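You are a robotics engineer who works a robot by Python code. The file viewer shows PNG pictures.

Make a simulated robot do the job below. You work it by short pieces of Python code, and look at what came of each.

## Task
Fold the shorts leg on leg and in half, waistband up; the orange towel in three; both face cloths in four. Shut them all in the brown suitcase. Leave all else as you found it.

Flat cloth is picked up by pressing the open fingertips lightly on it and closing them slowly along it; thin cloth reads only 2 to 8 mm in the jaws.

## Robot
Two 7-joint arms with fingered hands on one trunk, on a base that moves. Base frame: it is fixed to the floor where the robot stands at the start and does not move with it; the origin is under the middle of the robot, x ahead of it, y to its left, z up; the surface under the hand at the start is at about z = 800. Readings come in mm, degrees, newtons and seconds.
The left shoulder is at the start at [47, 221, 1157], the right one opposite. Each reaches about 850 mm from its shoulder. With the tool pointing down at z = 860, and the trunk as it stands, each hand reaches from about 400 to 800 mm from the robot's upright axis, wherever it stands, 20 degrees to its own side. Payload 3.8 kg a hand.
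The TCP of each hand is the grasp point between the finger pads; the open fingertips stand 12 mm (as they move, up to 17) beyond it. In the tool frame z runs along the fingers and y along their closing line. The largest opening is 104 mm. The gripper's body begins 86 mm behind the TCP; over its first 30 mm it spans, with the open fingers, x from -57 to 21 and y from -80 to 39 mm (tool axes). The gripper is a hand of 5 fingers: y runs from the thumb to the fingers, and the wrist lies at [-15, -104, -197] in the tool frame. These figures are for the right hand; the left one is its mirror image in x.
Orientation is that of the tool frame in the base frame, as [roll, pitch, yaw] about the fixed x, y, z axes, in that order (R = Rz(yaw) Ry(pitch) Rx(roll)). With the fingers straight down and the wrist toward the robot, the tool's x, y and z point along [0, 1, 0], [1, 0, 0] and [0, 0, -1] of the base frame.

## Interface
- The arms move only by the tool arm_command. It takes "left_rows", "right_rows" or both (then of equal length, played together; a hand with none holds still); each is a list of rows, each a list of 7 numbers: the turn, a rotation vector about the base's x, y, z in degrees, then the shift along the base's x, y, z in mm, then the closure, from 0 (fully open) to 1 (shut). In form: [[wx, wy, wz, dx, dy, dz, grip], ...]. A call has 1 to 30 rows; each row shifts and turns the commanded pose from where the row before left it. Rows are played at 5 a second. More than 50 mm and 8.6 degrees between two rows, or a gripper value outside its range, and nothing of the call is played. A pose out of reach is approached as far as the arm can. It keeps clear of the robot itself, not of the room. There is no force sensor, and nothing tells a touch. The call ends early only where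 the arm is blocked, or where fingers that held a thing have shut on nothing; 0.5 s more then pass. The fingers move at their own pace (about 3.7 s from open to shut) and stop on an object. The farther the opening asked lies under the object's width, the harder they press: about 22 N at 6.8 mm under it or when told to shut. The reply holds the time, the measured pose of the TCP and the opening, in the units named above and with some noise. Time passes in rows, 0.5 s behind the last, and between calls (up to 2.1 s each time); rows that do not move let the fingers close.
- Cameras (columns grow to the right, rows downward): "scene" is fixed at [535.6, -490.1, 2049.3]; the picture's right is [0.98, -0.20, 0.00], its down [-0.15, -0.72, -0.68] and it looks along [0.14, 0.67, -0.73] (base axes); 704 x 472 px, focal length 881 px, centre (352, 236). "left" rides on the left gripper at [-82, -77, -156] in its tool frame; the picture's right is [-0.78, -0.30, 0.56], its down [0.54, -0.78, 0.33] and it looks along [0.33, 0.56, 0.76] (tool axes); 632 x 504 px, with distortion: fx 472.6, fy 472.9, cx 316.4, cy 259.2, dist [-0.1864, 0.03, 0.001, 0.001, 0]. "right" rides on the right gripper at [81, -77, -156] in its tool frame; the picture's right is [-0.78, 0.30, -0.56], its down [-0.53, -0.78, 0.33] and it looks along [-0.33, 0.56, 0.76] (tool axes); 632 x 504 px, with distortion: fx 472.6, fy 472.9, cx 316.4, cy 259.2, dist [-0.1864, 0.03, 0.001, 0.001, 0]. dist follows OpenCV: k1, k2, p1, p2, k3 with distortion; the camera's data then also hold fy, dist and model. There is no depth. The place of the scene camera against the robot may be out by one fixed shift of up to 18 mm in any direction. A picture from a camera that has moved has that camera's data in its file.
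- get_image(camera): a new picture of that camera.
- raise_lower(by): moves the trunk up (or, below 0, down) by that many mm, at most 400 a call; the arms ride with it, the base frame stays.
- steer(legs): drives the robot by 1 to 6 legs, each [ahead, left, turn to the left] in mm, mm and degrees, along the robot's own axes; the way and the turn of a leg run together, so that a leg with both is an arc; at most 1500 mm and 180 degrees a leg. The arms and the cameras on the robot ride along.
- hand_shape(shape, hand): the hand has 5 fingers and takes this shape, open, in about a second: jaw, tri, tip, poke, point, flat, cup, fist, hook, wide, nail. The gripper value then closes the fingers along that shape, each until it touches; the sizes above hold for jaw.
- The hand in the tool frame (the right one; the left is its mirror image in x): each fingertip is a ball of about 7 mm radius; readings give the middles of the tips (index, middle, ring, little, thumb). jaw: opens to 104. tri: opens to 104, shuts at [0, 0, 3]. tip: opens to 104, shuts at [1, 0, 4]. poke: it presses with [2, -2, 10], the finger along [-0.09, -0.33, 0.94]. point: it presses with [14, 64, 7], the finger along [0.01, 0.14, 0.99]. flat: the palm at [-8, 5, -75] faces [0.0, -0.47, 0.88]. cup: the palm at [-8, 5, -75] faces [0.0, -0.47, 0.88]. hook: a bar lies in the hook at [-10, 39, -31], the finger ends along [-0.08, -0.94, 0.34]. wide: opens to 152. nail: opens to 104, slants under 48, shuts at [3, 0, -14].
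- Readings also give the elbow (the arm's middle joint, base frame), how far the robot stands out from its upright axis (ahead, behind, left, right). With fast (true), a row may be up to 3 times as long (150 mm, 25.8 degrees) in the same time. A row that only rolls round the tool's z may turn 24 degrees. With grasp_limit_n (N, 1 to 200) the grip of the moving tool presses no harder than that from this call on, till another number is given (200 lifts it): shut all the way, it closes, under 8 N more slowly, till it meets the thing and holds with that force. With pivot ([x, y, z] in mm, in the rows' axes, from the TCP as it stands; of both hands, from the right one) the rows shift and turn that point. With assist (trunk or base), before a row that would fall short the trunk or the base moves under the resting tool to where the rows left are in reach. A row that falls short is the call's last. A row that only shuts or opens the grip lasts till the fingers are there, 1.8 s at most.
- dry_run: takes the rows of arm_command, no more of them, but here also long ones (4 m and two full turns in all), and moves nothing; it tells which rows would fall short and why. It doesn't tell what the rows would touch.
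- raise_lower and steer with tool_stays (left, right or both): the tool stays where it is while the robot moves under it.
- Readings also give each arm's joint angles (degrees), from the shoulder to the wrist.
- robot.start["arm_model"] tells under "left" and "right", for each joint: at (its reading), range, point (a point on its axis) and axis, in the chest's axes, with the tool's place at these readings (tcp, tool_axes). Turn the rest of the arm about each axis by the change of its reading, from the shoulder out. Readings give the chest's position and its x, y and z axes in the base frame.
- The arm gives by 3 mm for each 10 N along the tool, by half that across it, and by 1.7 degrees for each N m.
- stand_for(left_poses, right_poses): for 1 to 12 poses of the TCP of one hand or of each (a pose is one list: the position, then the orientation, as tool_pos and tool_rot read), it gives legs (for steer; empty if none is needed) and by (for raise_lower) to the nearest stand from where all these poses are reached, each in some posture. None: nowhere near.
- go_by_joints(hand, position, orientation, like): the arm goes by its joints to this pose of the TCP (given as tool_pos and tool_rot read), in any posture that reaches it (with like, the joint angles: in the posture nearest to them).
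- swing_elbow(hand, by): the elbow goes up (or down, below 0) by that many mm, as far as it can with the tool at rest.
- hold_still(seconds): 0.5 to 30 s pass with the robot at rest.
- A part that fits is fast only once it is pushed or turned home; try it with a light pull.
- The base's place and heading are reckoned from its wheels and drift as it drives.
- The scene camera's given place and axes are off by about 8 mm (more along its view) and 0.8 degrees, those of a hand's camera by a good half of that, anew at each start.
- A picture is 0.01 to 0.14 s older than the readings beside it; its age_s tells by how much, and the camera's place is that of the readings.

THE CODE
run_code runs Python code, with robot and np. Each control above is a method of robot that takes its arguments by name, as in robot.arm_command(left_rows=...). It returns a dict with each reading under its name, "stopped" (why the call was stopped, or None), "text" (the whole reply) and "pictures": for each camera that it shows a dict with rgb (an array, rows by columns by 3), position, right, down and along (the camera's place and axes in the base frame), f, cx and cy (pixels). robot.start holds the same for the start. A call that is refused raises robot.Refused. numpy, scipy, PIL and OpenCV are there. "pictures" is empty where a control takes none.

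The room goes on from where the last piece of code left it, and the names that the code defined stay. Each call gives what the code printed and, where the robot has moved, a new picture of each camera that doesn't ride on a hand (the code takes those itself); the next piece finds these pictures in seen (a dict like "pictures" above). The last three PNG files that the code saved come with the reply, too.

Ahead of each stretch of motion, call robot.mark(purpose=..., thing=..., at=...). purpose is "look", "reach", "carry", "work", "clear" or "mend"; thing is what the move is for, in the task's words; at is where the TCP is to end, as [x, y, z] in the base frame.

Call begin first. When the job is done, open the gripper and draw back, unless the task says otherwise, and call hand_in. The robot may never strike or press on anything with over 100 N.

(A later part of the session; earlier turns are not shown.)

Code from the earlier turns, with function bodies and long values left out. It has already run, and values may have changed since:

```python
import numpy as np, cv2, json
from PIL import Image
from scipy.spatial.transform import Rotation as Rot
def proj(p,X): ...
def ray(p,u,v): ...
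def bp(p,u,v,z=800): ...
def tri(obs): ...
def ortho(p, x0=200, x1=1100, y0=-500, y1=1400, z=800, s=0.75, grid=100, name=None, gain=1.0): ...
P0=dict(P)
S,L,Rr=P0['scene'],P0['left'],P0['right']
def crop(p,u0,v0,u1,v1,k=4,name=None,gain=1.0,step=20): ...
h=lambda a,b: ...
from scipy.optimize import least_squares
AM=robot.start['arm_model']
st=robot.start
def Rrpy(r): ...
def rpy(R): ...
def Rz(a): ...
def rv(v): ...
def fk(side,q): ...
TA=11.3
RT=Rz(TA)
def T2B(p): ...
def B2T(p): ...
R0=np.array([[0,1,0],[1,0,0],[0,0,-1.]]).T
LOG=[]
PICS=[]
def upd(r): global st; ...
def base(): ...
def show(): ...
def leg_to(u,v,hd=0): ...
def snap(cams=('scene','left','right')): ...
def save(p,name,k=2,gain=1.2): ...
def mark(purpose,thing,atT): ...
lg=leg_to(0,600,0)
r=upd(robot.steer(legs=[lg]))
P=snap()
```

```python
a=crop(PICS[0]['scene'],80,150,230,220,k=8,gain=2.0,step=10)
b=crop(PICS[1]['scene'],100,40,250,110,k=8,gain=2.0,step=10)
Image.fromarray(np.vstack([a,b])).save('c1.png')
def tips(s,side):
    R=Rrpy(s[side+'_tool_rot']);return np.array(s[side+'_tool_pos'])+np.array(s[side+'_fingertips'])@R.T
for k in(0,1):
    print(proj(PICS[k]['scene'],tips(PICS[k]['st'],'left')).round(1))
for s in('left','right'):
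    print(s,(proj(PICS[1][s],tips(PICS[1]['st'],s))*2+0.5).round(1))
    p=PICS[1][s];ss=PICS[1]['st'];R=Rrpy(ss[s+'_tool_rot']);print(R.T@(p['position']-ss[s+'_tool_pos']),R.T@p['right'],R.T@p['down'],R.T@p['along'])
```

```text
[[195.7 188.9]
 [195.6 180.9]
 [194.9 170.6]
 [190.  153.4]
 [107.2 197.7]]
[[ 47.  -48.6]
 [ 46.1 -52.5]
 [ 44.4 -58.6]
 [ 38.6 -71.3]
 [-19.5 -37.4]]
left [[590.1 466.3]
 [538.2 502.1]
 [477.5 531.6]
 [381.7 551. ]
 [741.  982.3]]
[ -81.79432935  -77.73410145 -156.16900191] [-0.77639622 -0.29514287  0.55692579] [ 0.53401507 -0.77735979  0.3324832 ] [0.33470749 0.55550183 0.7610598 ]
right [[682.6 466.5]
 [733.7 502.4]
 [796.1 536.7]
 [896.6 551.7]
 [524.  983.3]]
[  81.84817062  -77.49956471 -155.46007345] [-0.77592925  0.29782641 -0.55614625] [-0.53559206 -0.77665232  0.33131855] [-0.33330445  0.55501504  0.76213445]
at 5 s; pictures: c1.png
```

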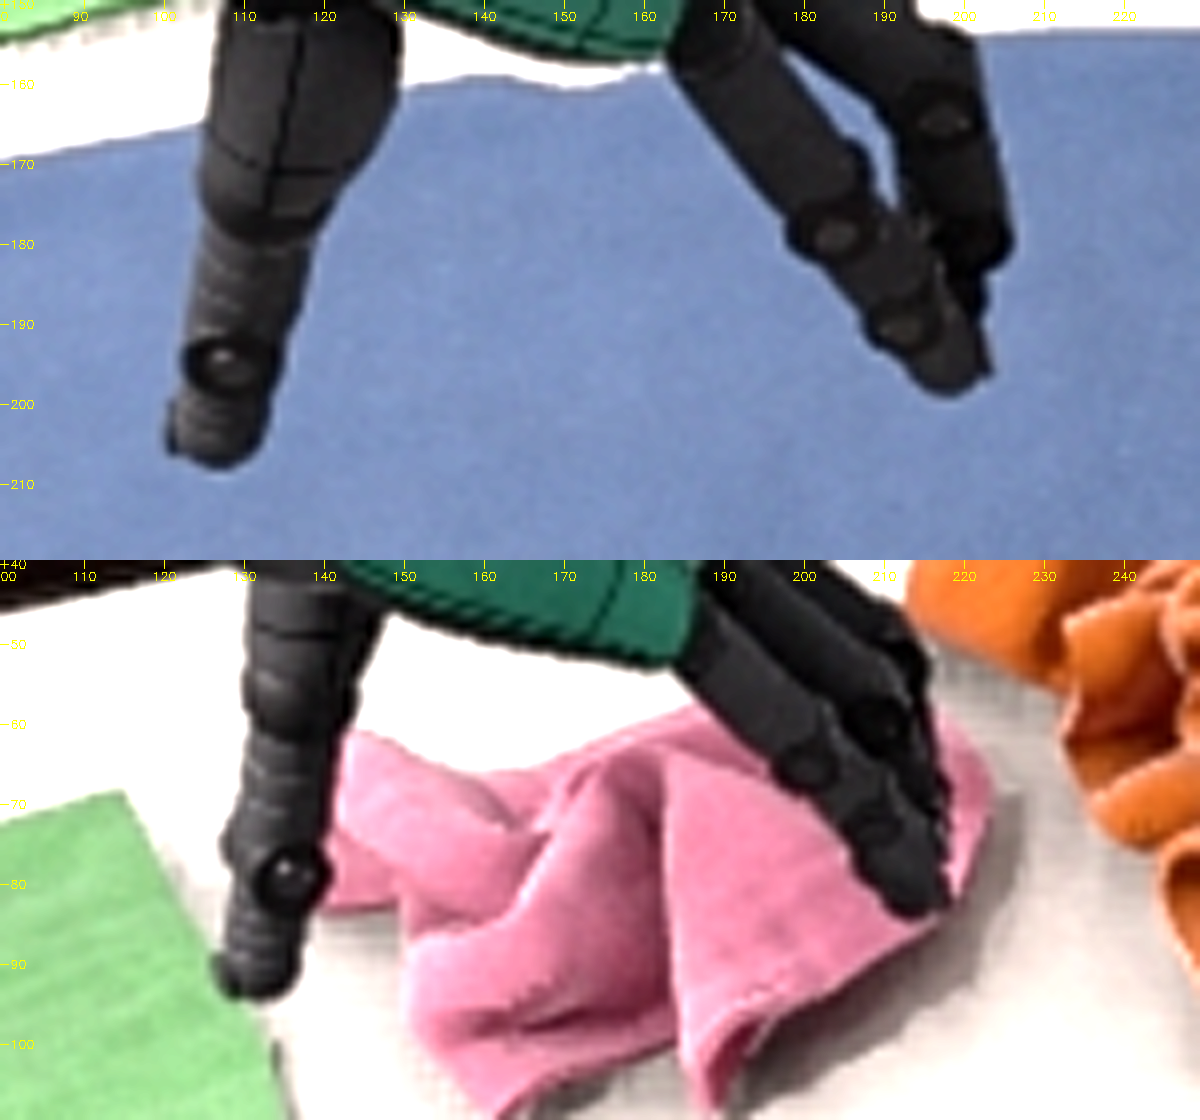

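```python
# observations: (pic index, cam, name, u, v) in 1x pixels
OBS=[]
def add2(k,c,**d):
    for n,(a,b) in d.items(): OBS.append((k,c,n,*h(a,b)))
add2(0,'scene',hemR=(247,838),crotch=(373,509),hemL=(115,347),waistL=(590,301),waistL2=(555,313),waistM=(604,441),waistR=(739,568),waistR2=(699,579),g1=(30,337),g2=(230,137),g3=(290,274),tow=(521,214),pk1=(377,220),pk2=(324,221),cFL=(826,586),cNL=(413,714),lidL=(832,574))
add2(0,'left',hemR=(1231,968),waistR=(654,509),waistR2=(675,544),tow=(243,915),cfloor=(1176,6),cFL=(690,328),cNL=(1030,727),lidL=(676,314))
add2(0,'right',cfloor=(364,398))
add2(1,'left',waistL=(1007,129),waistL2=(1031,163),hemL=(1238,803),g3=(997,554),g2=(657,750),g1=(1222,975),tow=(829,282),pk1=(851,464),pk2=(860,541))
add2(1,'right',waistL=(156,273),waistL2=(116,314),waistM=(344,506),waistR=(606,583),waistR2=(588,628),crotch=(162,815))
SIG={'cFL':3,'cNL':3,'lidL':3,'cfloor':2,'tow':1.5,'pk1':1.5,'pk2':1.5}
ONT={'hemR':4,'crotch':4,'hemL':4,'waistM':6,'g1':2,'g2':2,'g3':2}
TIPS=[(0,'left',4,106.8,202.5),(0,'left',0,197.7,193.7),(1,'right',4,132.3,89.7),(1,'right',0,213.2,79.8)]
# edge points on the table plane: (pic,cam,edge,u,v)
EDG=[(0,'scene','back',*h(843,512)),(0,'scene','back',*h(530,26)),(0,'left','back',*h(410,607)),(0,'left','back',*h(688,333)),(0,'right','back',*h(601,393)),(0,'right','back',*h(442,311)),
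     (1,'left','back',*h(1027,1)),(1,'left','back',*h(700,232)),(1,'right','back',*h(1,13)),(1,'right','back',*h(818,603)),(0,'scene','front',*h(133,943)),(0,'scene','front',*h(3,315))]
STANCE={0:0,1:1}
def camfix(p,c,ss,cal,dr):
    # returns camera in the true (stance-0) base frame
    q=dict(p);Rc=np.array([p['right'],p['down'],p['along']]).T
    U,_,Vt=np.linalg.svd(Rc);Rc=U@Vt
    e=cal[c];pos=p['position']+Rc@e[:3];Rc=Rc@rv(e[3:])
    if c!='scene':
        pos,Rd=drift(pos,ss,dr);Rc=Rd@Rc
    q['position']=pos;q['right'],q['down'],q['along']=Rc.T
    return q
def drift(X,ss,dr):
    b=np.array([*ss['robot x, y, heading'][:2],0]);Rd=Rz(dr[2])
    return (np.asarray(X)-b)@Rd.T+b+[dr[0],dr[1],0],Rd
def bundle():
    names=sorted({o[2] for o in OBS});ns=max(STANCE.values())
    X0=[]
    for n in names:
        ob=[(PICS[k][c],u,v) for k,c,m,u,v in OBS if m==n]
        X0.append(tri(ob)[0] if len(ob)>1 else bp(*ob[0]))
    x0=np.r_[np.zeros(18),np.zeros(3*ns),800,TA,990,285,np.ravel(X0)]
    def unp(x):
        cal=dict(scene=x[:6],left=x[6:12],right=x[12:18]);dr=np.vstack([np.zeros(3),x[18:18+3*ns].reshape(-1,3)])
        i=18+3*ns;return cal,dr,x[i:i+4],dict(zip(names,x[i+4:].reshape(-1,3)))
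    def res(x,verbose=False):
        cal,dr,tb,X=unp(x);r=[]
        r+=list(cal['scene']/[11,11,13,.5,.5,.5])
        for s in('left','right'): r+=list(cal[s]/[3,3,4,.35,.35,.35])
        r+=list((np.diff(dr,axis=0)/[8,8,.6]).ravel());r.append((tb[0]-800)/6)
        C={}
        def cam(k,c):
            if (k,c) not in C: C[k,c]=camfix(PICS[k][c],c,PICS[k]['st'],cal,dr[STANCE[k]])
            return C[k,c]
        for k,c,n,u,v in OBS:
            e=proj(cam(k,c),X[n])-[u,v];r+=list(e/SIG.get(n,1.0))
            if verbose and np.abs(e).max()>1.5: print(k,c,n,e.round(1))
        for n,dz in ONT.items(): r.append((X[n][2]-tb[0]-dz)/2)
        for k,s,i,u,v in TIPS:
            t=drift(tips(PICS[k]['st'],s)[i],PICS[k]['st'],dr[STANCE[k]])[0]
            e=proj(cam(k,'scene'),t)-[u,v];r+=list(e/2.0)
            if verbose: print('tip',k,s,i,e.round(1))
        for k,c,ed,u,v in EDG:
            q=Rz(tb[1]).T@bp(cam(k,c),u,v,tb[0]);e=q[0]-(tb[2] if ed=='back' else tb[3]);r.append(e/2.5)
            if verbose: print('edge',k,c,ed,round(e,1),end='; ')
        return np.array(r)
    o=least_squares(res,x0,loss='soft_l1');res(o.x,True)
    return unp(o.x)
CAL,DR,TB,XX=bundle()
print();print({k:v.round(2) for k,v in CAL.items()},DR.round(2),TB.round(1))
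for n,x in XX.items(): print(n,B2T(x).round(1))
```

```text
0 scene waistM [-1.8  0.3]
tip 0 left 4 [1.2 0.3]
tip 0 left 0 [-0.3  1.4]
tip 1 right 4 [-0.2  1.3]
tip 1 right 0 [-7.5 -9.1]
edge 0 scene back 5.6; edge 0 scene back -1.5; edge 0 left back 0.2; edge 0 left back -0.5; edge 0 right back -0.5; edge 0 right back 0.8; edge 1 left back 1.4; edge 1 left back 0.3; edge 1 right back -1.1; edge 1 right back -1.9; edge 0 scene front -1.2; edge 0 scene front 1.2; 
{'scene': array([-8.67,  3.77,  8.17,  0.74,  0.27, -0.73]), 'left': array([ 0.67, -0.96,  2.33,  0.11,  0.12, -0.08]), 'right': array([-1.19,  1.72, -3.53, -0.23, -0.4 ,  0.1 ])} [[ 0.    0.    0.  ]
 [-6.08 -1.14  0.05]] [803.4  11.1 987.9 291.6]
cFL [899.8 258.6 898. ]
cNL [540.7 260.6 902.7]
cfloor [ 875.3 -181.4  816.2]
crotch [583.5 576.  806.8]
g1 [317.9 943.  805.9]
g2 [ 587.2 1214.3  806. ]
g3 [591.5 943.2 805.7]
hemL [394.9 894.1 807.4]
hemR [392.8 263.  807.7]
lidL [904.4 258.4 912.6]
pk1 [703.7 998.1 807.3]
pk2 [ 648.1 1017.3  807.9]
tow [854.6 944.8 808.8]
waistL [872.7 768.  817.1]
waistL2 [834.3 770.9 811.6]
waistM [812.3 575.9 808.9]
waistR [875.8 378.2 805.6]
waistR2 [835.2 379.1 807.4]
at 5 s; pictures: none, as the robot has not moved
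```

```python
TIPS[3]=(1,'right',2,213.2,79.8)
CAL,DR,TB,XX=bundle()
print();print({k:v.round(2) for k,v in CAL.items()},DR.round(2),TB.round(1))
DRC=DR[-1].copy()
def cam(P,c,dr=None): return camfix(P[c],c,P['st'],CAL,DRC if dr is None else dr)
def camT(P,c,dr=None):
    q=cam(P,c,dr)
    for k in('position','right','down','along'): q[k]=B2T(q[k])
    return q
Sx=camT(PICS[1],'scene')
for z in(200,300,400): print(z,[bp(Sx,*h(*p),z).round() for p in[(10,780),(90,830),(122,930)]])
mark('reach','shorts',[830,750,815])
r=upd(robot.raise_lower(by=-120));show()
```

```text
0 scene waistM [-1.8  0.3]
tip 0 left 4 [ 1.1 -0.1]
tip 0 left 0 [-0.6  0.9]
tip 1 right 4 [-0.7  0.1]
tip 1 right 2 [-1.1  0.4]
edge 0 scene back 5.5; edge 0 scene back -1.4; edge 0 left back 0.2; edge 0 left back -0.5; edge 0 right back -0.5; edge 0 right back 0.8; edge 1 left back 1.3; edge 1 left back 0.2; edge 1 right back -1.1; edge 1 right back -1.7; edge 0 scene front -1.3; edge 0 scene front 1.3; 
{'scene': array([-7.37,  4.56,  6.2 ,  0.73,  0.25, -0.66]), 'left': array([ 0.87, -0.72,  2.5 ,  0.1 ,  0.17, -0.05]), 'right': array([-0.97,  2.11, -3.31, -0.31, -0.35,  0.1 ])} [[ 0.    0.    0.  ]
 [-6.48  1.43  0.05]] [801.2  11.1 988.6 290.5]
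200 [array([126., 871., 200.]), array([205., 761., 200.]), array([217., 612., 200.])]
300 [array([142., 792., 300.]), array([217., 688., 300.]), array([228., 547., 300.])]
400 [array([159., 713., 400.]), array([229., 615., 400.]), array([239., 482., 400.])]
left T [ 435.8  997.9 1109.9] rpyT [-179.8    0.5   91. ] w 103.7 elbowT [ 180. 1098. 1028.] q [96.7, 74.0, -21.2, 105.2, 84.1, -114.2, 23.2]
right T [ 604.7  535.6 1112.8] rpyT [179.4  -0.2  91. ] w 103.7 elbowT [ 349.  284. 1133.] q [130.0, 24.6, -70.9, 78.6, -105.9, 99.2, -129.7]
base [ -2.4 594.1   0.7] chestT [  53.1  598.  1030.4] pitch 17.4 travel [-114.0, 342.0] out [680.0, 330.0, 570.0, 390.0] t 6.6
at 7 s; pictures: scene
```

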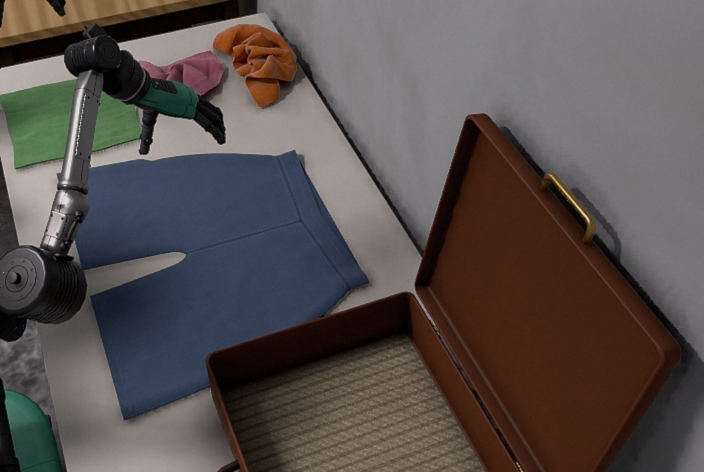

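```python
P=snap();STANCE[2]=1
crop(P['scene'],0,230,200,472,k=4,gain=2.0,name='c1.png')
save(P['left'],'l.png');save(P['right'],'r.png')
Sx=camT(P,'scene')
for z in(400,500,600,700,800): print(z,[bp(Sx,*p,z).round() for p in[(3,385),(12,460)]])
for s in('left','right'):
    p,R,pts=fk(s,st[s+'_joint angles']);C=np.array(st['chest axes']).T
    print(s,(C@p+st['chest position']-st[s+'_tool_pos']).round(1),(C@pts[3]+st['chest position']-st[s+'_elbow']).round(1))
def poseB(pT,RT_):  # true table frame -> reckoned base frame
    b=np.array([*st['robot x, y, heading'][:2],0]);Rd=Rz(DRC[2])
    return Rd.T@(T2B(pT)-b-[DRC[0],DRC[1],0])+b, Rd.T@RT@RT_
def cur(s,ss=None):
    ss=ss or st
    p,Rd=drift(ss[s+'_tool_pos'],ss,DRC);return B2T(p),RT.T@Rd@Rrpy(ss[s+'_tool_rot'])
def H(yaw=0,roll=0,pitch=0):
    # yaw about vertical; then in the yawed frame: pitch>0 fingers point forward, roll>0 fingers point left
    return Rz(yaw)@rv([roll,0,0])@rv([0,-pitch,0])@R0
def row_to(s,pT,RT_,g=0):
    p,R=poseB(pT,RT_);return [*np.degrees(Rot.from_matrix(R@Rrpy(st[s+'_tool_rot']).T).as_rotvec()),*(p-st[s+'_tool_pos']),g]
for u in(790,810,830,850,870,890):
    print(u,robot.dry_run(left_rows=[row_to('left',[u,815,815],H())])['text'].split('\n')[0])
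```

```text
400 [array([157., 727., 400.]), array([149., 531., 400.])]
500 [array([173., 647., 500.]), array([165., 463., 500.])]
600 [array([189., 568., 600.]), array([182., 396., 600.])]
700 [array([205., 488., 700.]), array([199., 328., 700.])]
800 [array([221., 408., 800.]), array([216., 260., 800.])]
left [-0.3 -0.1  0.8] [-1.4  0.3  1.1]
right [-0.5  0.6  0.8] [-1.1  0.2  0.8]
790 every row is in reach
810 every row is in reach
830 left hand would fall short: row 1 (row 1: the arm is stretched; short by 29.0 mm and 0.0 degrees; the last pose is in reach with the trunk moved by -50.0 mm; with assist the robot looks for a place from which the rows are in reach)
850 left hand would fall short: row 1 (row 1: the arm is stretched; short by 55.0 mm and 0.0 degrees; no clear posture reaches the last pose from here; it does with the base 100.0 mm ahead and 0.0 to the left; with assist the robot looks for a place from which the rows are in reach)
870 left hand would fall short: row 1 (row 1: the arm is stretched; short by 81.0 mm and 0.0 degrees; no clear posture reaches the last pose from here; it does with the base 200.0 mm ahead and 0.0 to the left; with assist the robot looks for a place from which the rows are in reach)
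890 left hand would fall short: row 1 (row 1: the arm is stretched; short by 106.0 mm and 0.0 degrees; no clear posture reaches the last pose from here; it does with the base 200.0 mm ahead and 0.0 to the left; with assist the robot looks for a place from which the rows are in reach)
at 7 s; pictures: scene, c1.png, l.png, r.png
```

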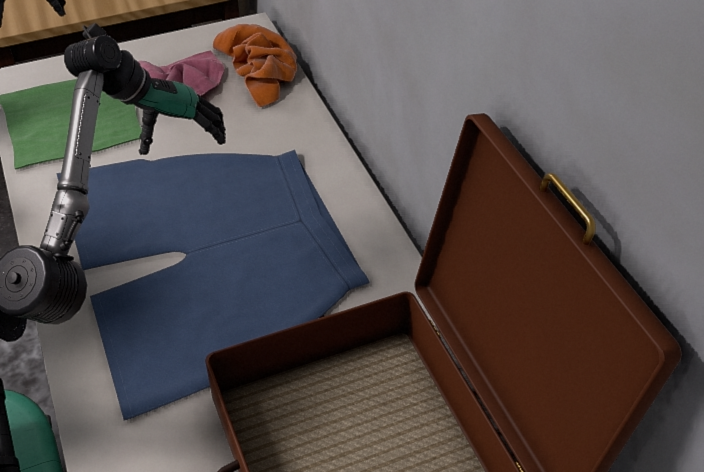

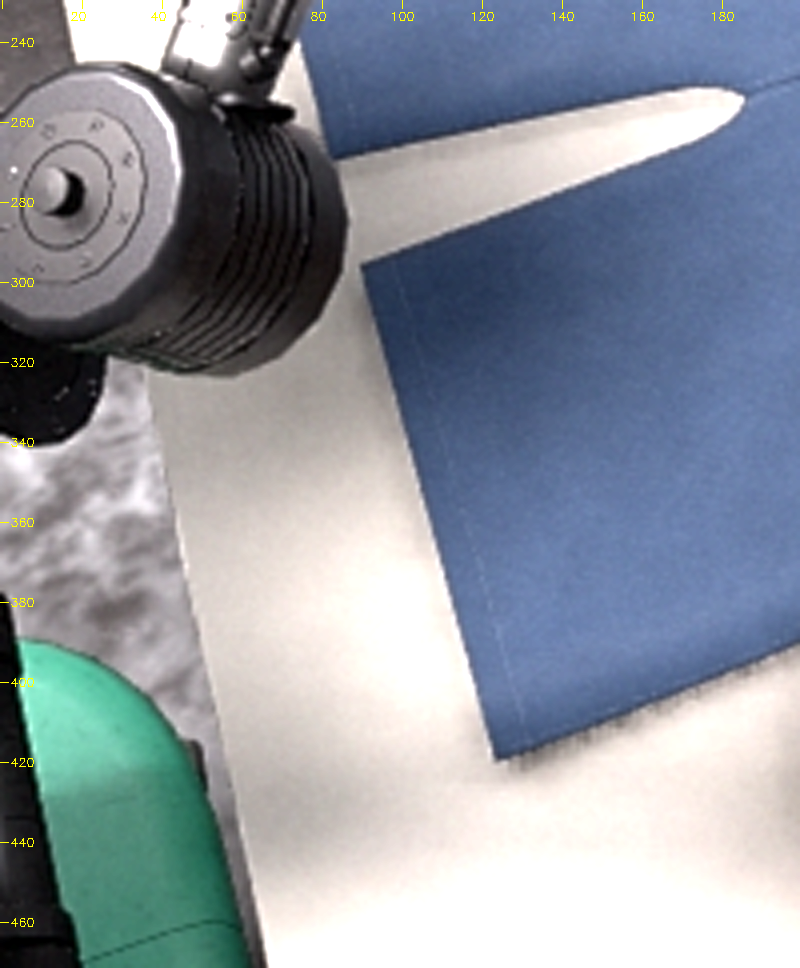

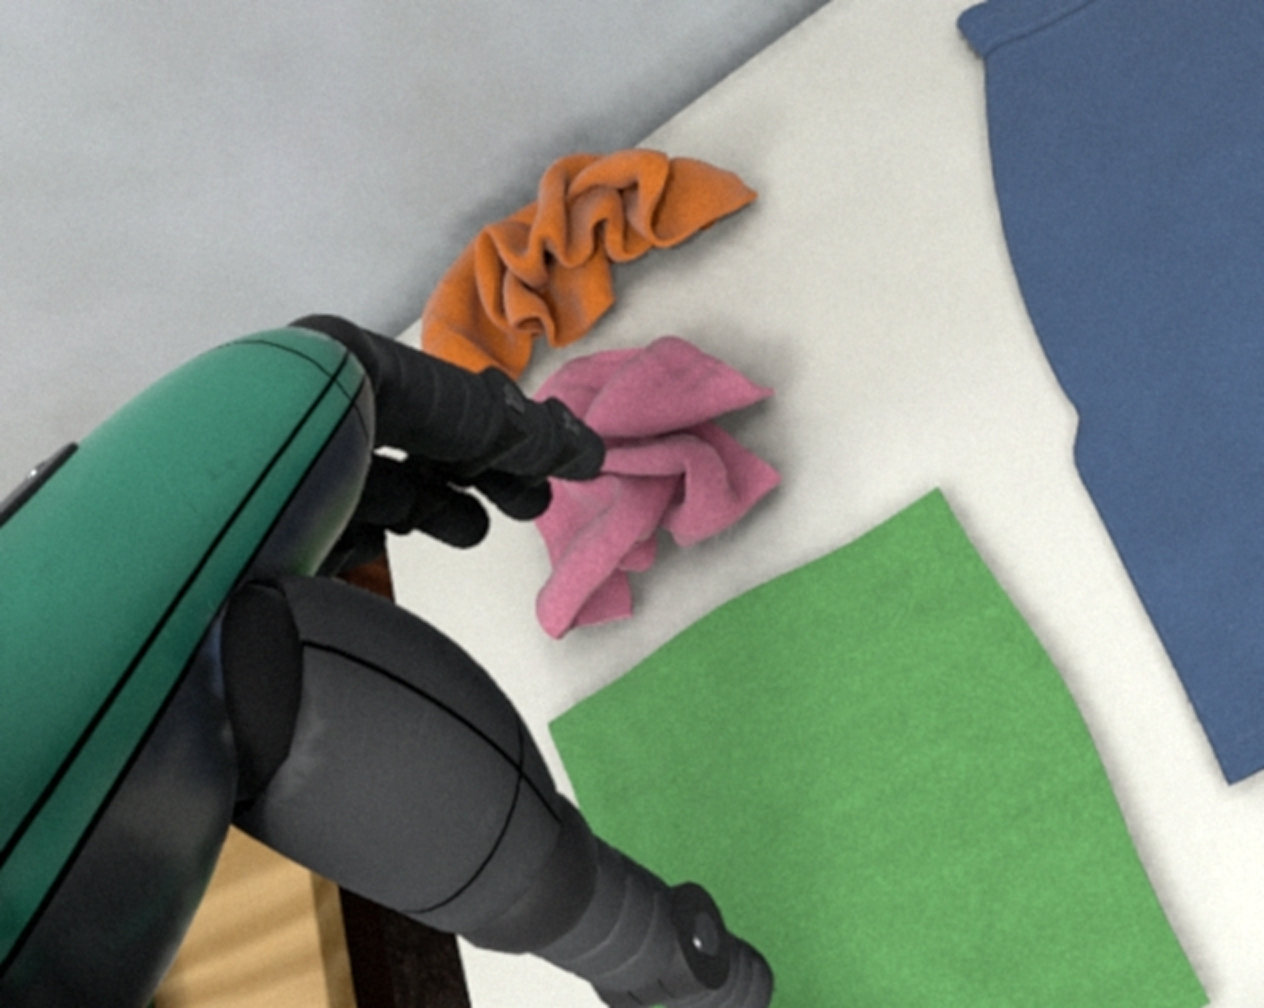

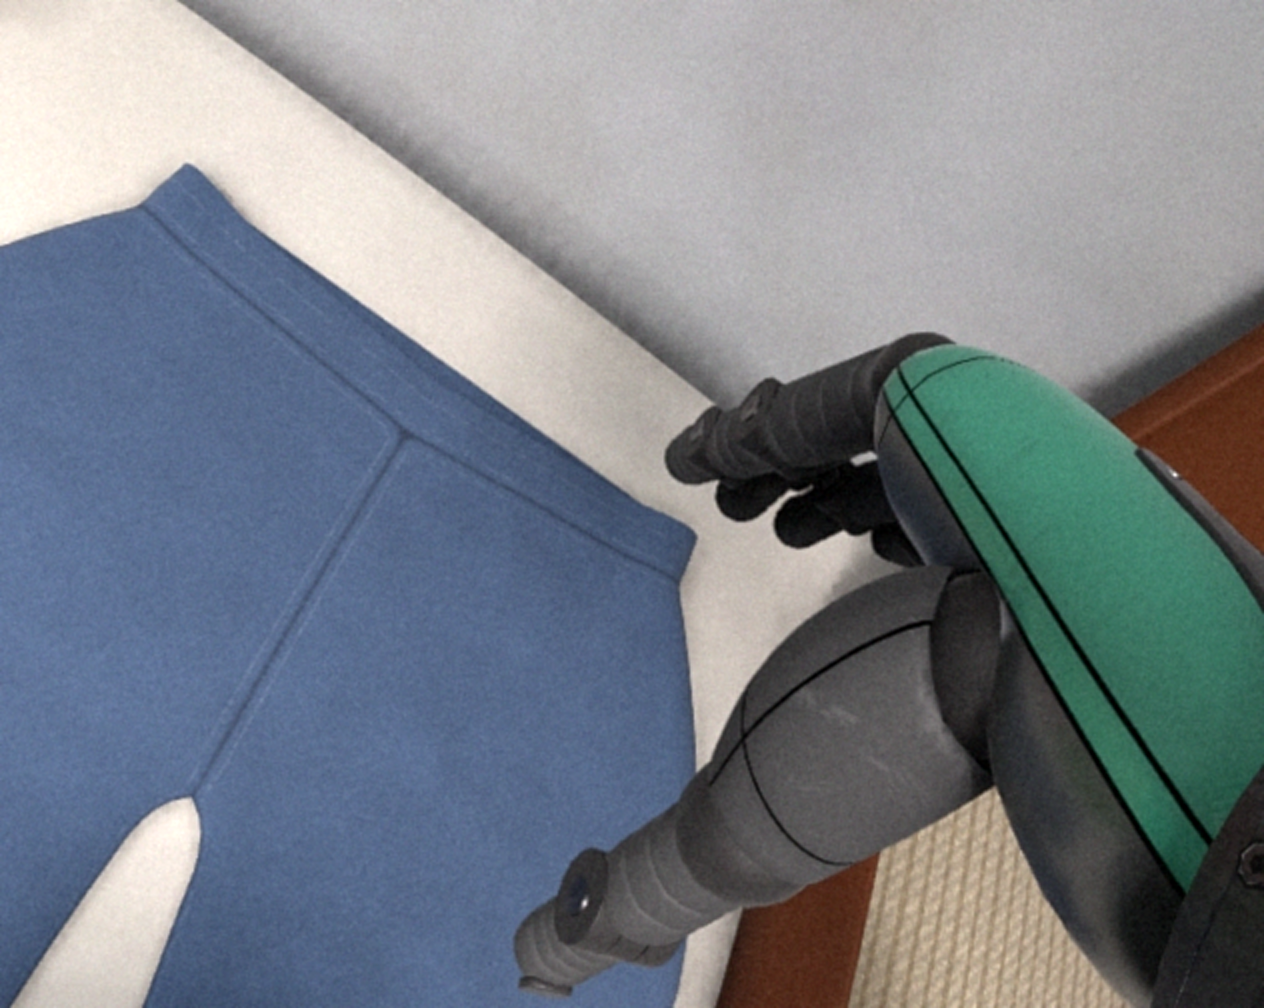

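```python
S1=camT(PICS[1],'scene');L1=camT(PICS[1],'left');L2=camT(PICS[2],'left')
for z in(650,700,750,800,850):
    print(z,'scene',[bp(S1,*h(*p),z)[:2].round() for p in[(0,80),(400,0)]],'L1',[bp(L1,*h(*p),z)[:2].round() for p in[(378,560),(450,1000)]],'L2',[bp(L2,*h(*p),z)[:2].round() for p in[(312,880),(325,1000)]])
def baseT(ss=None):
    ss=ss or st
    x,y,hd=ss['robot x, y, heading'];p=B2T([x+DRC[0],y+DRC[1],0]);return np.array([p[0],p[1],hd+DRC[2]-TA])
base=baseT
def rel(stance,p,R):
    # pose as seen from 'stance', re-expressed for the present stand
    b=baseT();Q=Rz(b[2]-stance[2]);return Q@(np.array(p,float)-[stance[0],stance[1],0])+[b[0],b[1],0],Q@R
def dry(left=None,right=None,stance=None,full=False):
    kw={}
    for s,seq in(('left',left),('right',right)):
        if not seq: continue
        p0,Rp=np.array(st[s+'_tool_pos']),Rrpy(st[s+'_tool_rot']);rows=[]
        for w in seq:
            p,R=w[0],w[1]
            if stance is not None: p,R=rel(stance,p,R)
            p,R=poseB(p,R);rows.append([*np.degrees(Rot.from_matrix(R@Rp.T).as_rotvec()),*(p-p0),w[2] if len(w)>2 else 0]);p0,Rp=p,R
        kw[s+'_rows']=[[float(x) for x in r] for r in rows]
    t=robot.dry_run(**kw)['text']
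    return t if full else ' | '.join(l[:330] for l in t.split('\n') if 'fingertips' not in l)
print(baseT())
for stance in[(10,915,-25),(10,880,-25),(10,850,-25),(20,850,-20),(5,900,-30),(30,780,-12)]:
  for yl,yr in[(-20,0),(-20,15)]:
    print(stance,yl,yr,dry(left=[([827,752,900],H(yl)),([827,752,815],H(yl)),([800,755,815],H(yl))],right=[([432,875,900],H(yr)),([432,875,815],H(yr)),([460,872,815],H(yr))],stance=stance))
```

```text
650 scene [array([ 342., 1691.]), array([ 908., 1685.])] L1 [array([1041., 1587.]), array([ 515., 1604.])] L2 [array([ 643., 1637.]), array([ 529., 1644.])]
700 scene [array([ 345., 1609.]), array([ 891., 1603.])] L1 [array([ 995., 1542.]), array([ 504., 1557.])] L2 [array([ 620., 1578.]), array([ 515., 1585.])]
750 scene [array([ 348., 1527.]), array([ 873., 1522.])] L1 [array([ 948., 1496.]), array([ 493., 1510.])] L2 [array([ 596., 1520.]), array([ 500., 1526.])]
800 scene [array([ 351., 1446.]), array([ 856., 1441.])] L1 [array([ 901., 1450.]), array([ 483., 1463.])] L2 [array([ 573., 1462.]), array([ 486., 1467.])]
850 scene [array([ 354., 1364.]), array([ 839., 1359.])] L1 [array([ 854., 1405.]), array([ 472., 1416.])] L2 [array([ 550., 1403.]), array([ 472., 1408.])]
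[ -8.50927443 596.76366145   0.75484281]
(10, 915, -25) -20 0 every row is in reach
(10, 915, -25) -20 15 every row is in reach
(10, 880, -25) -20 0 every row is in reach
(10, 880, -25) -20 15 every row is in reach
(10, 850, -25) -20 0 every row is in reach
(10, 850, -25) -20 15 every row is in reach
(20, 850, -20) -20 0 every row is in reach
(20, 850, -20) -20 15 every row is in reach
(5, 900, -30) -20 0 every row is in reach
(5, 900, -30) -20 15 every row is in reach
(30, 780, -12) -20 0 every row is in reach
(30, 780, -12) -20 15 every row is in reach
at 7 s; pictures: scene
```

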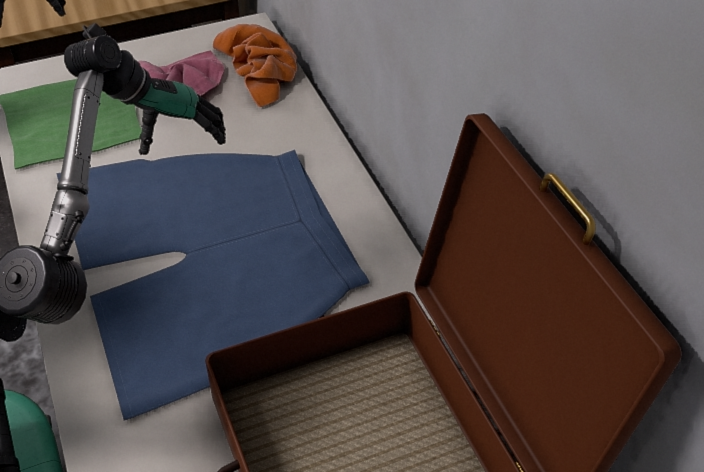

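```python
print('same point:',dry(left=[([600,600,900],H())],right=[([600,600,900],H())]))
print('cross:',dry(left=[([800,815,815],H())],right=[([450,815,815],H())]))
def chestT(stance=None,by=0):
    p,Rd=drift(st['chest position'],st,DRC);p=B2T(p);C=RT.T@Rd@np.array(st['chest axes']).T
    b=baseT();Q=Rz(-b[2]);p=Q@(p-[b[0],b[1],0]);C=Q@C
    p=p+np.array([-48.5,0,131.3])*by/120;C=rv([0,-9.9*by/120,0])@C
    s=b if stance is None else stance
    return Rz(s[2])@p+[s[0],s[1],0],Rz(s[2])@C
def ik(side,p,R,q0=None,stance=None,by=0,w=0.02):
    c,C=chestT(stance,by);pt=C.T@(np.array(p,float)-c);Rt=C.T@R
    q0=np.array(st[side+'_joint angles'] if q0 is None else q0,float);rg=np.array(AM[side]['range'])
    def f(q):
        a,b,_=fk(side,q);return np.r_[a-pt,np.degrees(Rot.from_matrix(b@Rt.T).as_rotvec())*3,w*(q-q0)]
    o=least_squares(f,np.clip(q0,rg[:,0]+2.1,rg[:,1]-2.1),bounds=(rg[:,0]+2,rg[:,1]-2))
    a,b,pts=fk(side,o.x);pts=pts@C.T+c
    return o.x,np.linalg.norm(o.fun[:6]),pts[1],pts[3],pts[5]
def segd(a,b,c,d):
    t=np.linspace(0,1,15)[:,None];A=a+(b-a)*t;B=c+(d-c)*t
    return np.linalg.norm(A[:,None]-B[None],axis=-1).min()
def caps(side,p,R,sh,el,wr):
    p=np.array(p,float);m=1 if side=='right' else -1
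    return [(sh,el,50),(el,el,75),(el,wr,28),(wr,wr,62),(wr,p+R@[-17*m,-5,-90],42),(p+R@[-17*m,5,-60],p,40),(p+R@[82*m,-77,-156],p+R@[82*m,-77,-156],28)]
def clear(l,r,stance=None,by=0,ql=None,qr=None):
    a=ik('left',*l,q0=ql,stance=stance,by=by);b=ik('right',*r,q0=qr,stance=stance,by=by)
    d=min((segd(x[0],x[1],y[0],y[1])-x[2]-y[2],i,j) for i,x in enumerate(caps('left',*l,*a[2:])) for j,y in enumerate(caps('right',*r,*b[2:])))
    print(stance,'gap',round(d[0]),d[1:],'L err',round(a[1],1),a[0].round(),'el',a[3].round(),'| R err',round(b[1],1),b[0].round(),'el',b[3].round())
    return a[0],b[0]
for stance in[(10,915,-25),(10,850,-25),(20,850,-20),(30,780,-12)]:
  for yl,yr in[(-20,0),(-20,15)]:
    clear(([827,752,815],H(yl)),([432,875,815],H(yr)),stance)
```

```text
same point: left hand would fall short: row 1 (row 1: the arm would meet the other arm; short by 54.0 mm and 0.0 degrees; another posture of the arm reaches the last pose; with assist the robot looks for a place from which the rows are in reach) | right hand would fall short: row 1 (row 1: the arm would meet the other arm; short by 21.0 mm and 0.0 degrees; another posture of the arm reaches the last pose; with assist the robot looks for a place from which the rows are in reach)
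cross: left hand would fall short: row 1 (row 1: the arm would meet the other arm; short by 17.0 mm and 0.0 degrees; another posture of the arm reaches the last pose; with assist the robot looks for a place from which the rows are in reach) | right hand would fall short: row 1 (row 1: the arm would meet the other arm; short by 9.0 mm and 0.0 degrees; another posture of the arm reaches the last pose; with assist the robot looks for a place from which the rows are in reach)
(10, 915, -25) gap -5 (0, 6) L err 0.1 [ 97.  13. -56.  33.  44. -63.  22.] el [468. 994. 983.] | R err 0.0 [ 105.    9.  -89.  118. -129.   87.  -96.] el [ 261.  538. 1006.]
(10, 915, -25) gap 20 (0, 6) L err 0.1 [ 97.  13. -56.  33.  44. -63.  22.] el [468. 994. 983.] | R err 0.0 [ 103.   14.  -88.  119. -127.   77. -112.] el [ 247.  516. 1000.]
(10, 850, -25) gap -28 (0, 6) L err 0.0 [ 91.  26. -53.  51.  45. -68.  23.] el [476. 999. 957.] | R err 0.0 [ 106.   -3.  -91.  109. -128.   89.  -92.] el [ 285.  533. 1014.]
(10, 850, -25) gap -4 (0, 6) L err 0.0 [ 91.  26. -53.  51.  45. -68.  23.] el [476. 999. 957.] | R err 0.0 [ 105.    2.  -90.  112. -127.   79. -107.] el [ 277.  509. 1006.]
(20, 850, -20) gap -25 (0, 6) L err 0.0 [ 93.  18. -55.  46.  45. -66.  22.] el [471. 994. 965.] | R err 0.0 [ 106.    2.  -90.  115. -128.   92.  -88.] el [ 315.  531. 1011.]
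(20, 850, -20) gap -1 (0, 6) L err 0.0 [ 93.  18. -55.  46.  45. -66.  22.] el [471. 994. 965.] | R err 0.0 [ 105.    7.  -89.  118. -128.   82. -103.] el [ 306.  506. 1005.]
(30, 780, -12) gap -57 (0, 6) L err 0.0 [ 93.  15. -55.  46.  47. -66.  17.] el [456. 971. 963.] | R err 0.0 [ 107.   -3.  -91.  111. -127.   97.  -80.] el [ 370.  533. 1016.]
(30, 780, -12) gap -34 (0, 6) L err 0.0 [ 93.  15. -55.  46.  47. -66.  17.] el [456. 971. 963.] | R err 0.0 [ 106.    2.  -90.  115. -129.   88.  -94.] el [ 367.  506. 1010.]
at 7 s; pictures: scene
```

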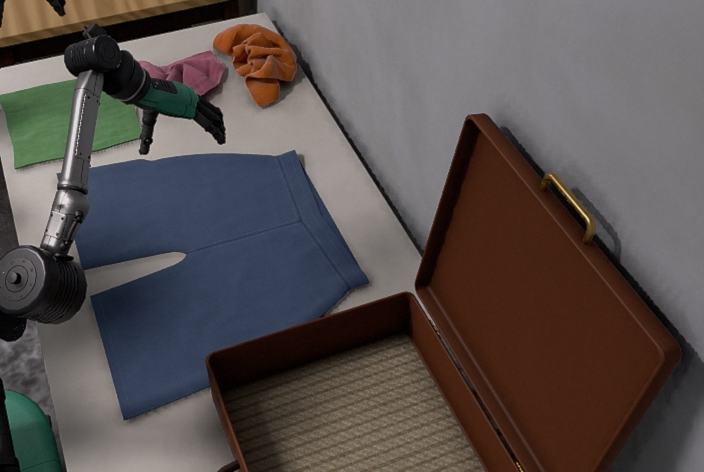

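```python
from scipy.interpolate import PchipInterpolator, CubicHermiteSpline
from scipy.spatial.transform import Slerp
CMD={};GR={'left':0.0,'right':0.0}
def sync(sides=('left','right')):
    for s in sides: CMD[s]=(np.array(st[s+'_tool_pos'],float),Rrpy(st[s+'_tool_rot']))
def cmdT(s):
    p,Rd=drift(CMD[s][0],st,DRC);return B2T(p),RT.T@Rd@CMD[s][1]
def build(left=None,right=None,v=38,wmax=7.0,ease=True,dur=None):
    W={}
    for s,w in(('left',left),('right',right)):
        if w:
            p,R=cmdT(s);seq=[(p,R,GR[s])]
            for x in w: seq.append((np.array(seq[-1][0] if x[0] is None else x[0],float),seq[-1][1] if len(x)<2 or x[1] is None else x[1],seq[-1][2] if len(x)<3 or x[2] is None else x[2]))
            W[s]=seq
    m=len(next(iter(W.values())))-1;vs=np.broadcast_to(v,(m,));D=[]
    for i in range(m):
        d=0.5
        for seq in W.values():
            a,b=seq[i],seq[i+1]
            d=max(d,np.linalg.norm(b[0]-a[0])/vs[i],np.degrees(Rot.from_matrix(b[1]@a[1].T).magnitude())/wmax,abs(b[2]-a[2])/0.055)
        if dur is not None and dur[i]: d=dur[i]
        D.append(d)
    T=np.r_[0,np.cumsum(D)];n=max(1,int(np.ceil(T[-1]-1e-6))+(1 if ease else 0))
    while True:
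        x=np.arange(1,n+1)/n
        if ease and n>3:
            sp=np.ones(n);sp[0]=sp[-1]=0.5;x=np.cumsum(sp)/sp.sum()
        t=np.clip(x*T[-1],0,T[-1]);out={};ok=True
        for s,seq in W.items():
            pp=np.array([q[0] for q in seq])
            ps=PchipInterpolator(T,pp)(t) if m>1 else pp[0]+(pp[1]-pp[0])*(t/T[-1])[:,None]
            Rs=Slerp(T,Rot.from_matrix([q[1] for q in seq]))(t).as_matrix();gs=np.interp(t,T,[q[2] for q in seq])
            out[s]=list(zip(ps,Rs,gs));p0,Rp=seq[0][0],seq[0][1]
            for p,R,g in out[s]:
                if np.linalg.norm(p-p0)>49 or np.degrees(Rot.from_matrix(R@Rp.T).magnitude())>8.4: ok=False
                p0,Rp=p,R
        if ok: return out
        n+=1
def rows_of(out):
    kw={}
    for s,seq in out.items():
        p0,Rp=CMD[s];rows=[]
        for p,R,g in seq:
            p,R=poseB(p,R);rows.append([float(x) for x in[*np.degrees(Rot.from_matrix(R@Rp.T).as_rotvec()),*(p-p0),min(1,max(0,g))]]);p0,Rp=p,R
        kw[s+'_rows']=rows
    return kw
def lag():
    return {s:(cur(s)[0]-cmdT(s)[0]).round(1).tolist() for s in('left','right')}
def play(out,check=True,**opt):
    n=len(next(iter(out.values())))
    if check:
        k=max(1,int(np.ceil(n/30)));sub={s:q[(n-1)%k::k] for s,q in out.items()}
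        t=robot.dry_run(**rows_of(sub))['text']
        if 'every row is in reach' not in t or 'fall short' in t:
            print('NOT PLAYED:',' | '.join(l[:400] for l in t.split('\n') if 'fingertips' not in l));return False
    for i in range(0,n,30):
        part={s:q[i:i+30] for s,q in out.items()}
        r=upd(robot.arm_command(**rows_of(part),**opt))
        for s,q in part.items(): CMD[s]=poseB(q[-1][0],q[-1][1]);GR[s]=float(q[-1][2])
        if r.get('stopped') or 'short' in r['text']:
            print(r['text']);return False
    return True
def go(left=None,right=None,v=38,wmax=7.0,ease=True,dur=None,check=True,**opt):
    ok=play(build(left,right,v,wmax,ease,dur),check,**opt);print('ok' if ok else 'FAIL','lag',lag(),'w',st['left_grip_width'],st['right_grip_width'],'t',st['time']);return ok
def drive(u,v,hd=0,via=(),**kw):
    global base
    legs=[];b=baseT();b0=base
    for q in list(via)+[(u,v,hd)]:
        base=lambda b=b:b
        legs.append(leg_to(*q));b=np.array(q,float)
    base=b0
    r=upd(robot.steer(legs=legs,**kw));sync();print('legs',np.round(legs,1).tolist(),'base',baseT().round(1),'t',st['time']);return r
mark('reach','shorts',[827,757,870])
drive(5,910,-25,via=[(-10,780,-14)])
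show()
P=snap();save(P['left'],'l.png');save(P['right'],'r.png')
```

```text
legs [[-22.7, 182.3, -14.8], [-29.3, 127.7, -11.0]] base [ -1.1 912.2 -25.2] t 9.9
left T [ 583.8 1075.2 1107.6] rpyT [-179.6    0.2   65. ] w 103.7 elbowT [ 396. 1279. 1028.] q [96.7, 74.0, -21.5, 105.4, 83.9, -114.2, 23.1]
right T [ 532.5  585.9 1109.6] rpyT [179.7  -0.2  64.9] w 103.7 elbowT [ 191.  474. 1132.] q [129.8, 24.7, -71.0, 78.6, -105.9, 99.1, -129.7]
base [ -1.1 912.2 -25.2] chestT [  63.6  884.3 1030. ] pitch 17.6 travel [-114.0, 343.0] out [690.0, 340.0, 570.0, 390.0] t 9.9
at 10 s; pictures: scene, l.png, r.png
```

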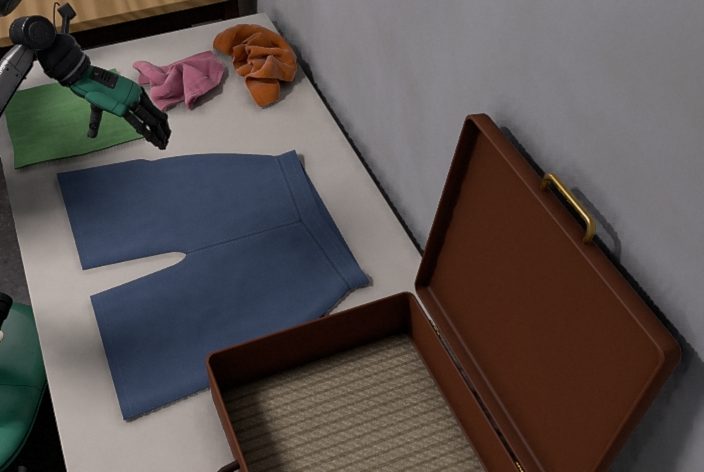

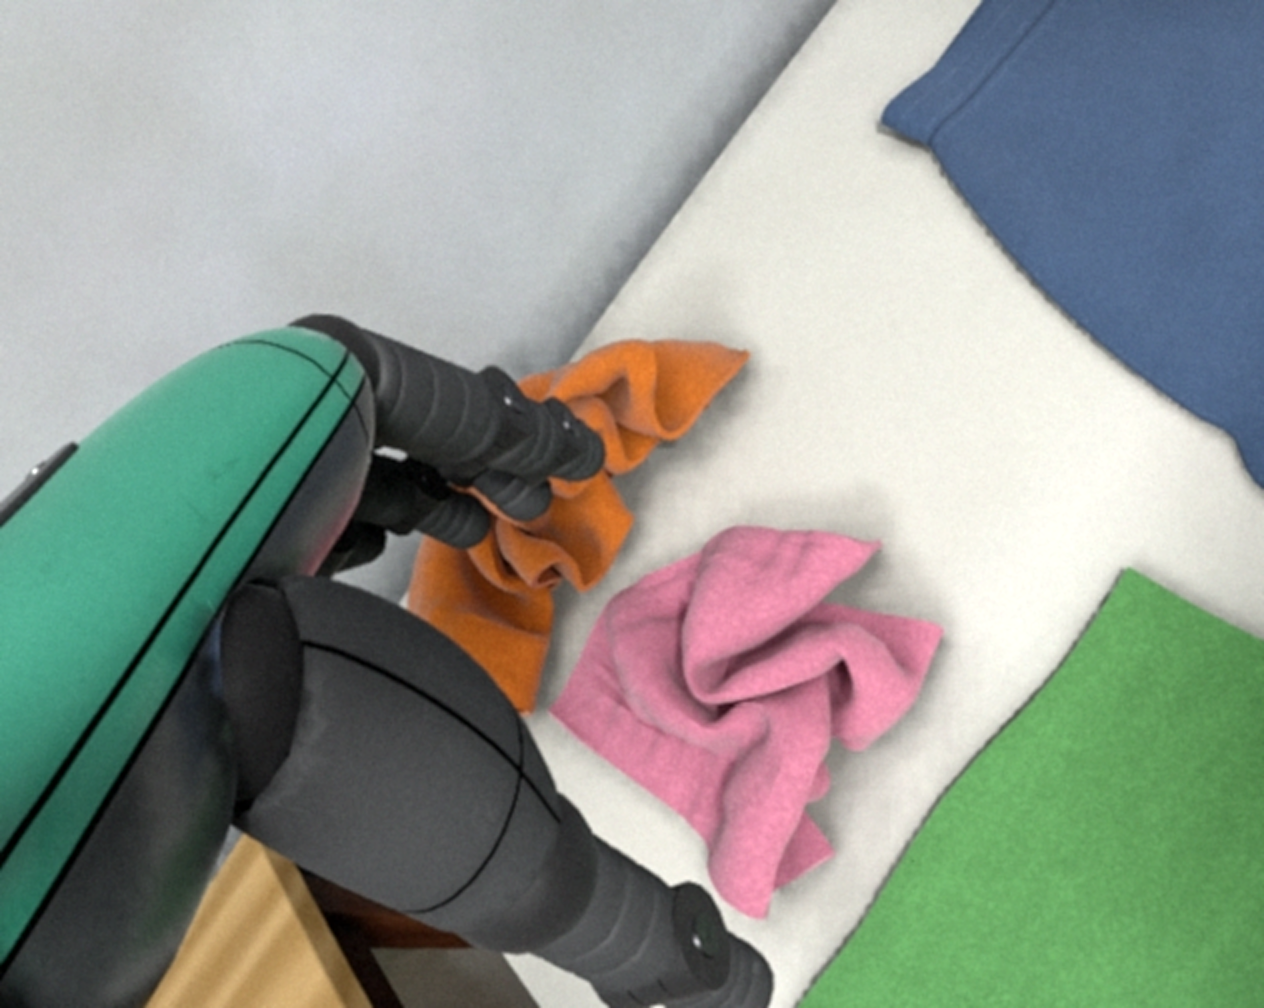

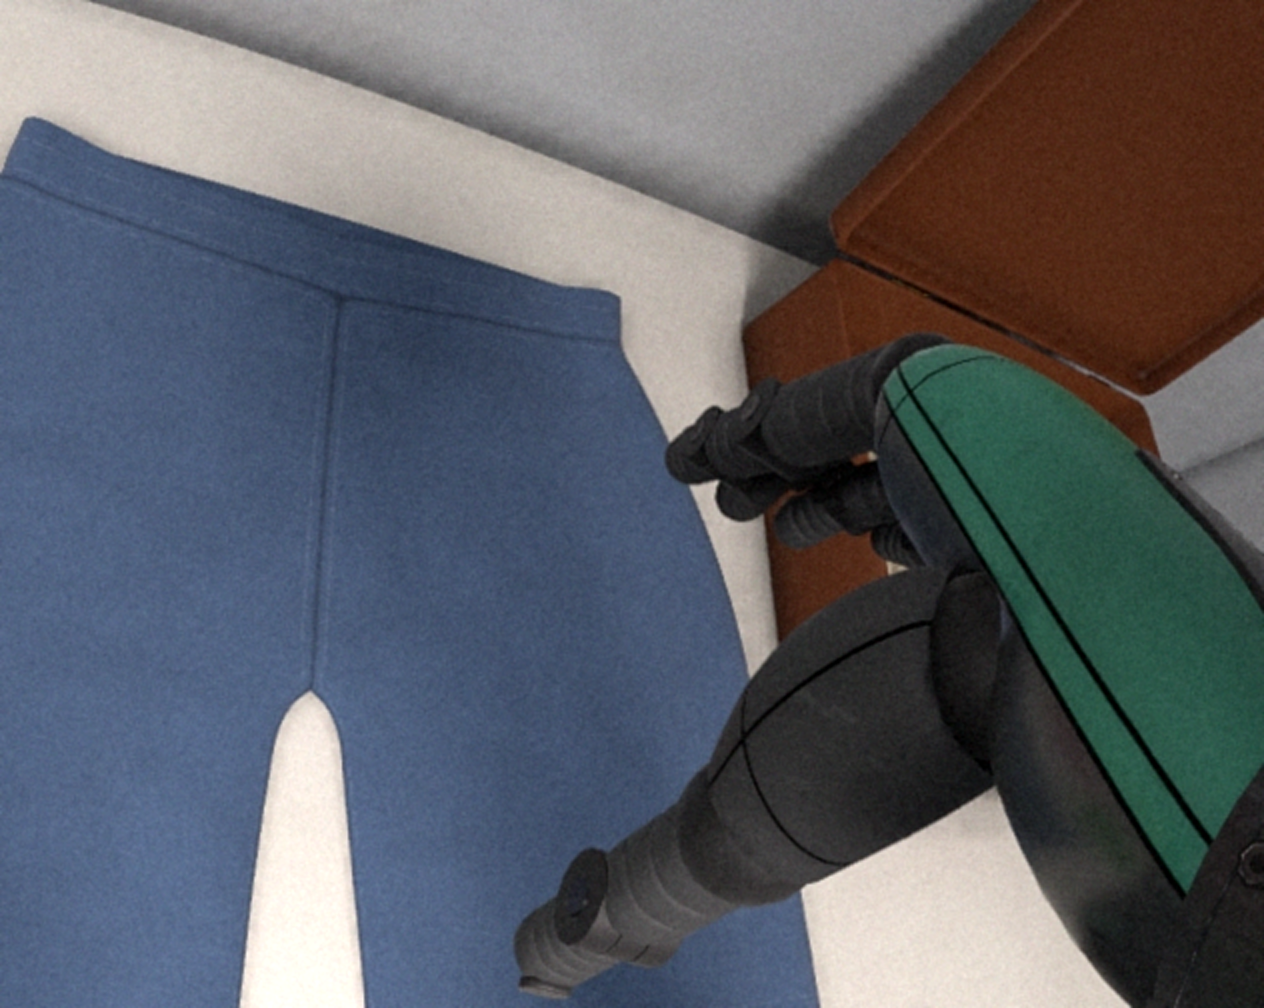

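```python
STANCE[3]=2
add2(2,'left',waistL=(958,22),waistL2=(985,58),hemL=(1229,785),g3=(939,488),g2=(549,723),tow=(757,196),pk1=(774,392),pk2=(781,481))
add2(2,'right',waistL=(188,163),waistL2=(143,204),waistM=(406,435),waistR=(697,537),waistR2=(679,581),crotch=(192,796))
add2(3,'left',waistL=(882,122),waistL2=(930,147),g3=(1127,568),tow=(750,353),pk1=(881,543),pk2=(943,627))
add2(3,'right',waistL=(29,116),waistM=(340,297),waistR=(620,296),waistR2=(621,343),crotch=(311,690))
EDG+=[(2,'left','back',*h(829,1)),(2,'left','back',*h(640,146)),(2,'right','back',*h(178,1)),(2,'right','back',*h(712,402)),(3,'left','back',*h(836,1)),(3,'left','back',*h(572,360)),(3,'right','back',*h(75,1)),(3,'right','back',*h(812,265))]
CAL,DR,TB,XX=bundle();DRC=DR[-1].copy()
print();print({k:v.round(2) for k,v in CAL.items()},DR.round(2),TB.round(1))
for n,x in XX.items(): print(n,B2T(x).round(1))
def topv(P,c,u0=250,u1=1000,v0=150,v1=1300,z=805,s=1.2,name=None,gain=1.3,grid=50,dr=None):
    return ortho(camT(P,c,dr),u0,u1,v0,v1,z,s,grid,name,gain)
topv(PICS[3],'scene',name='o1.png')
```

```text
0 scene waistM [-2.3  0.5]
1 left waistL2 [0.1 1.7]
1 right waistR [0.2 1.5]
2 left pk2 [ 1.1 -1.5]
3 left waistL2 [-0.5 -1.7]
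tip 0 left 4 [0.9 0.1]
tip 0 left 0 [-0.8  1.3]
tip 1 right 4 [-0.4 -0.1]
tip 1 right 2 [-0.9  0.2]
edge 0 scene back 5.1; edge 0 scene back -0.6; edge 0 left back 1.7; edge 0 left back 0.0; edge 0 right back -0.5; edge 0 right back 0.5; edge 1 left back 1.4; edge 1 left back 1.1; edge 1 right back -1.6; edge 1 right back -0.5; edge 0 scene front -1.4; edge 0 scene front 1.4; edge 2 left back 1.0; edge 2 left back -3.3; edge 2 right back -1.0; edge 2 right back -0.3; edge 3 left back 1.5; edge 3 left back 0.7; edge 3 right back -4.5; edge 3 right back -1.2; 
{'scene': array([-8.87,  7.18,  5.69,  0.88,  0.34, -0.7 ]), 'left': array([ 1.32, -2.54,  2.35, -0.05, -0.09,  0.02]), 'right': array([-1.91,  2.61, -6.77, -0.17, -0.28,  0.11])} [[ 0.    0.    0.  ]
 [-5.59  2.78  0.1 ]
 [-7.26  2.19  0.25]] [799.9  11.1 991.9 291.9]
cFL [902.4 260.  896.2]
cNL [542.  261.6 901. ]
cfloor [ 878.8 -181.9  811.5]
crotch [583.8 580.4 802.8]
g1 [319.1 948.6 802.7]
g2 [ 590.5 1224.2  802.6]
g3 [594.7 950.2 802.1]
hemL [396.5 900.7 803.7]
hemR [393.5 264.5 804.5]
lidL [907.1 259.7 910.8]
pk1 [ 707.9 1006.1  803.9]
pk2 [ 651.2 1024.7  805.2]
tow [858.2 952.5 805.6]
waistL [877.6 774.8 811.9]
waistL2 [839.  778.1 805.7]
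waistM [814.4 580.1 805.2]
waistR [878.1 380.2 804.8]
waistR2 [838.4 381.8 805.4]
at 10 s; pictures: o1.png
```

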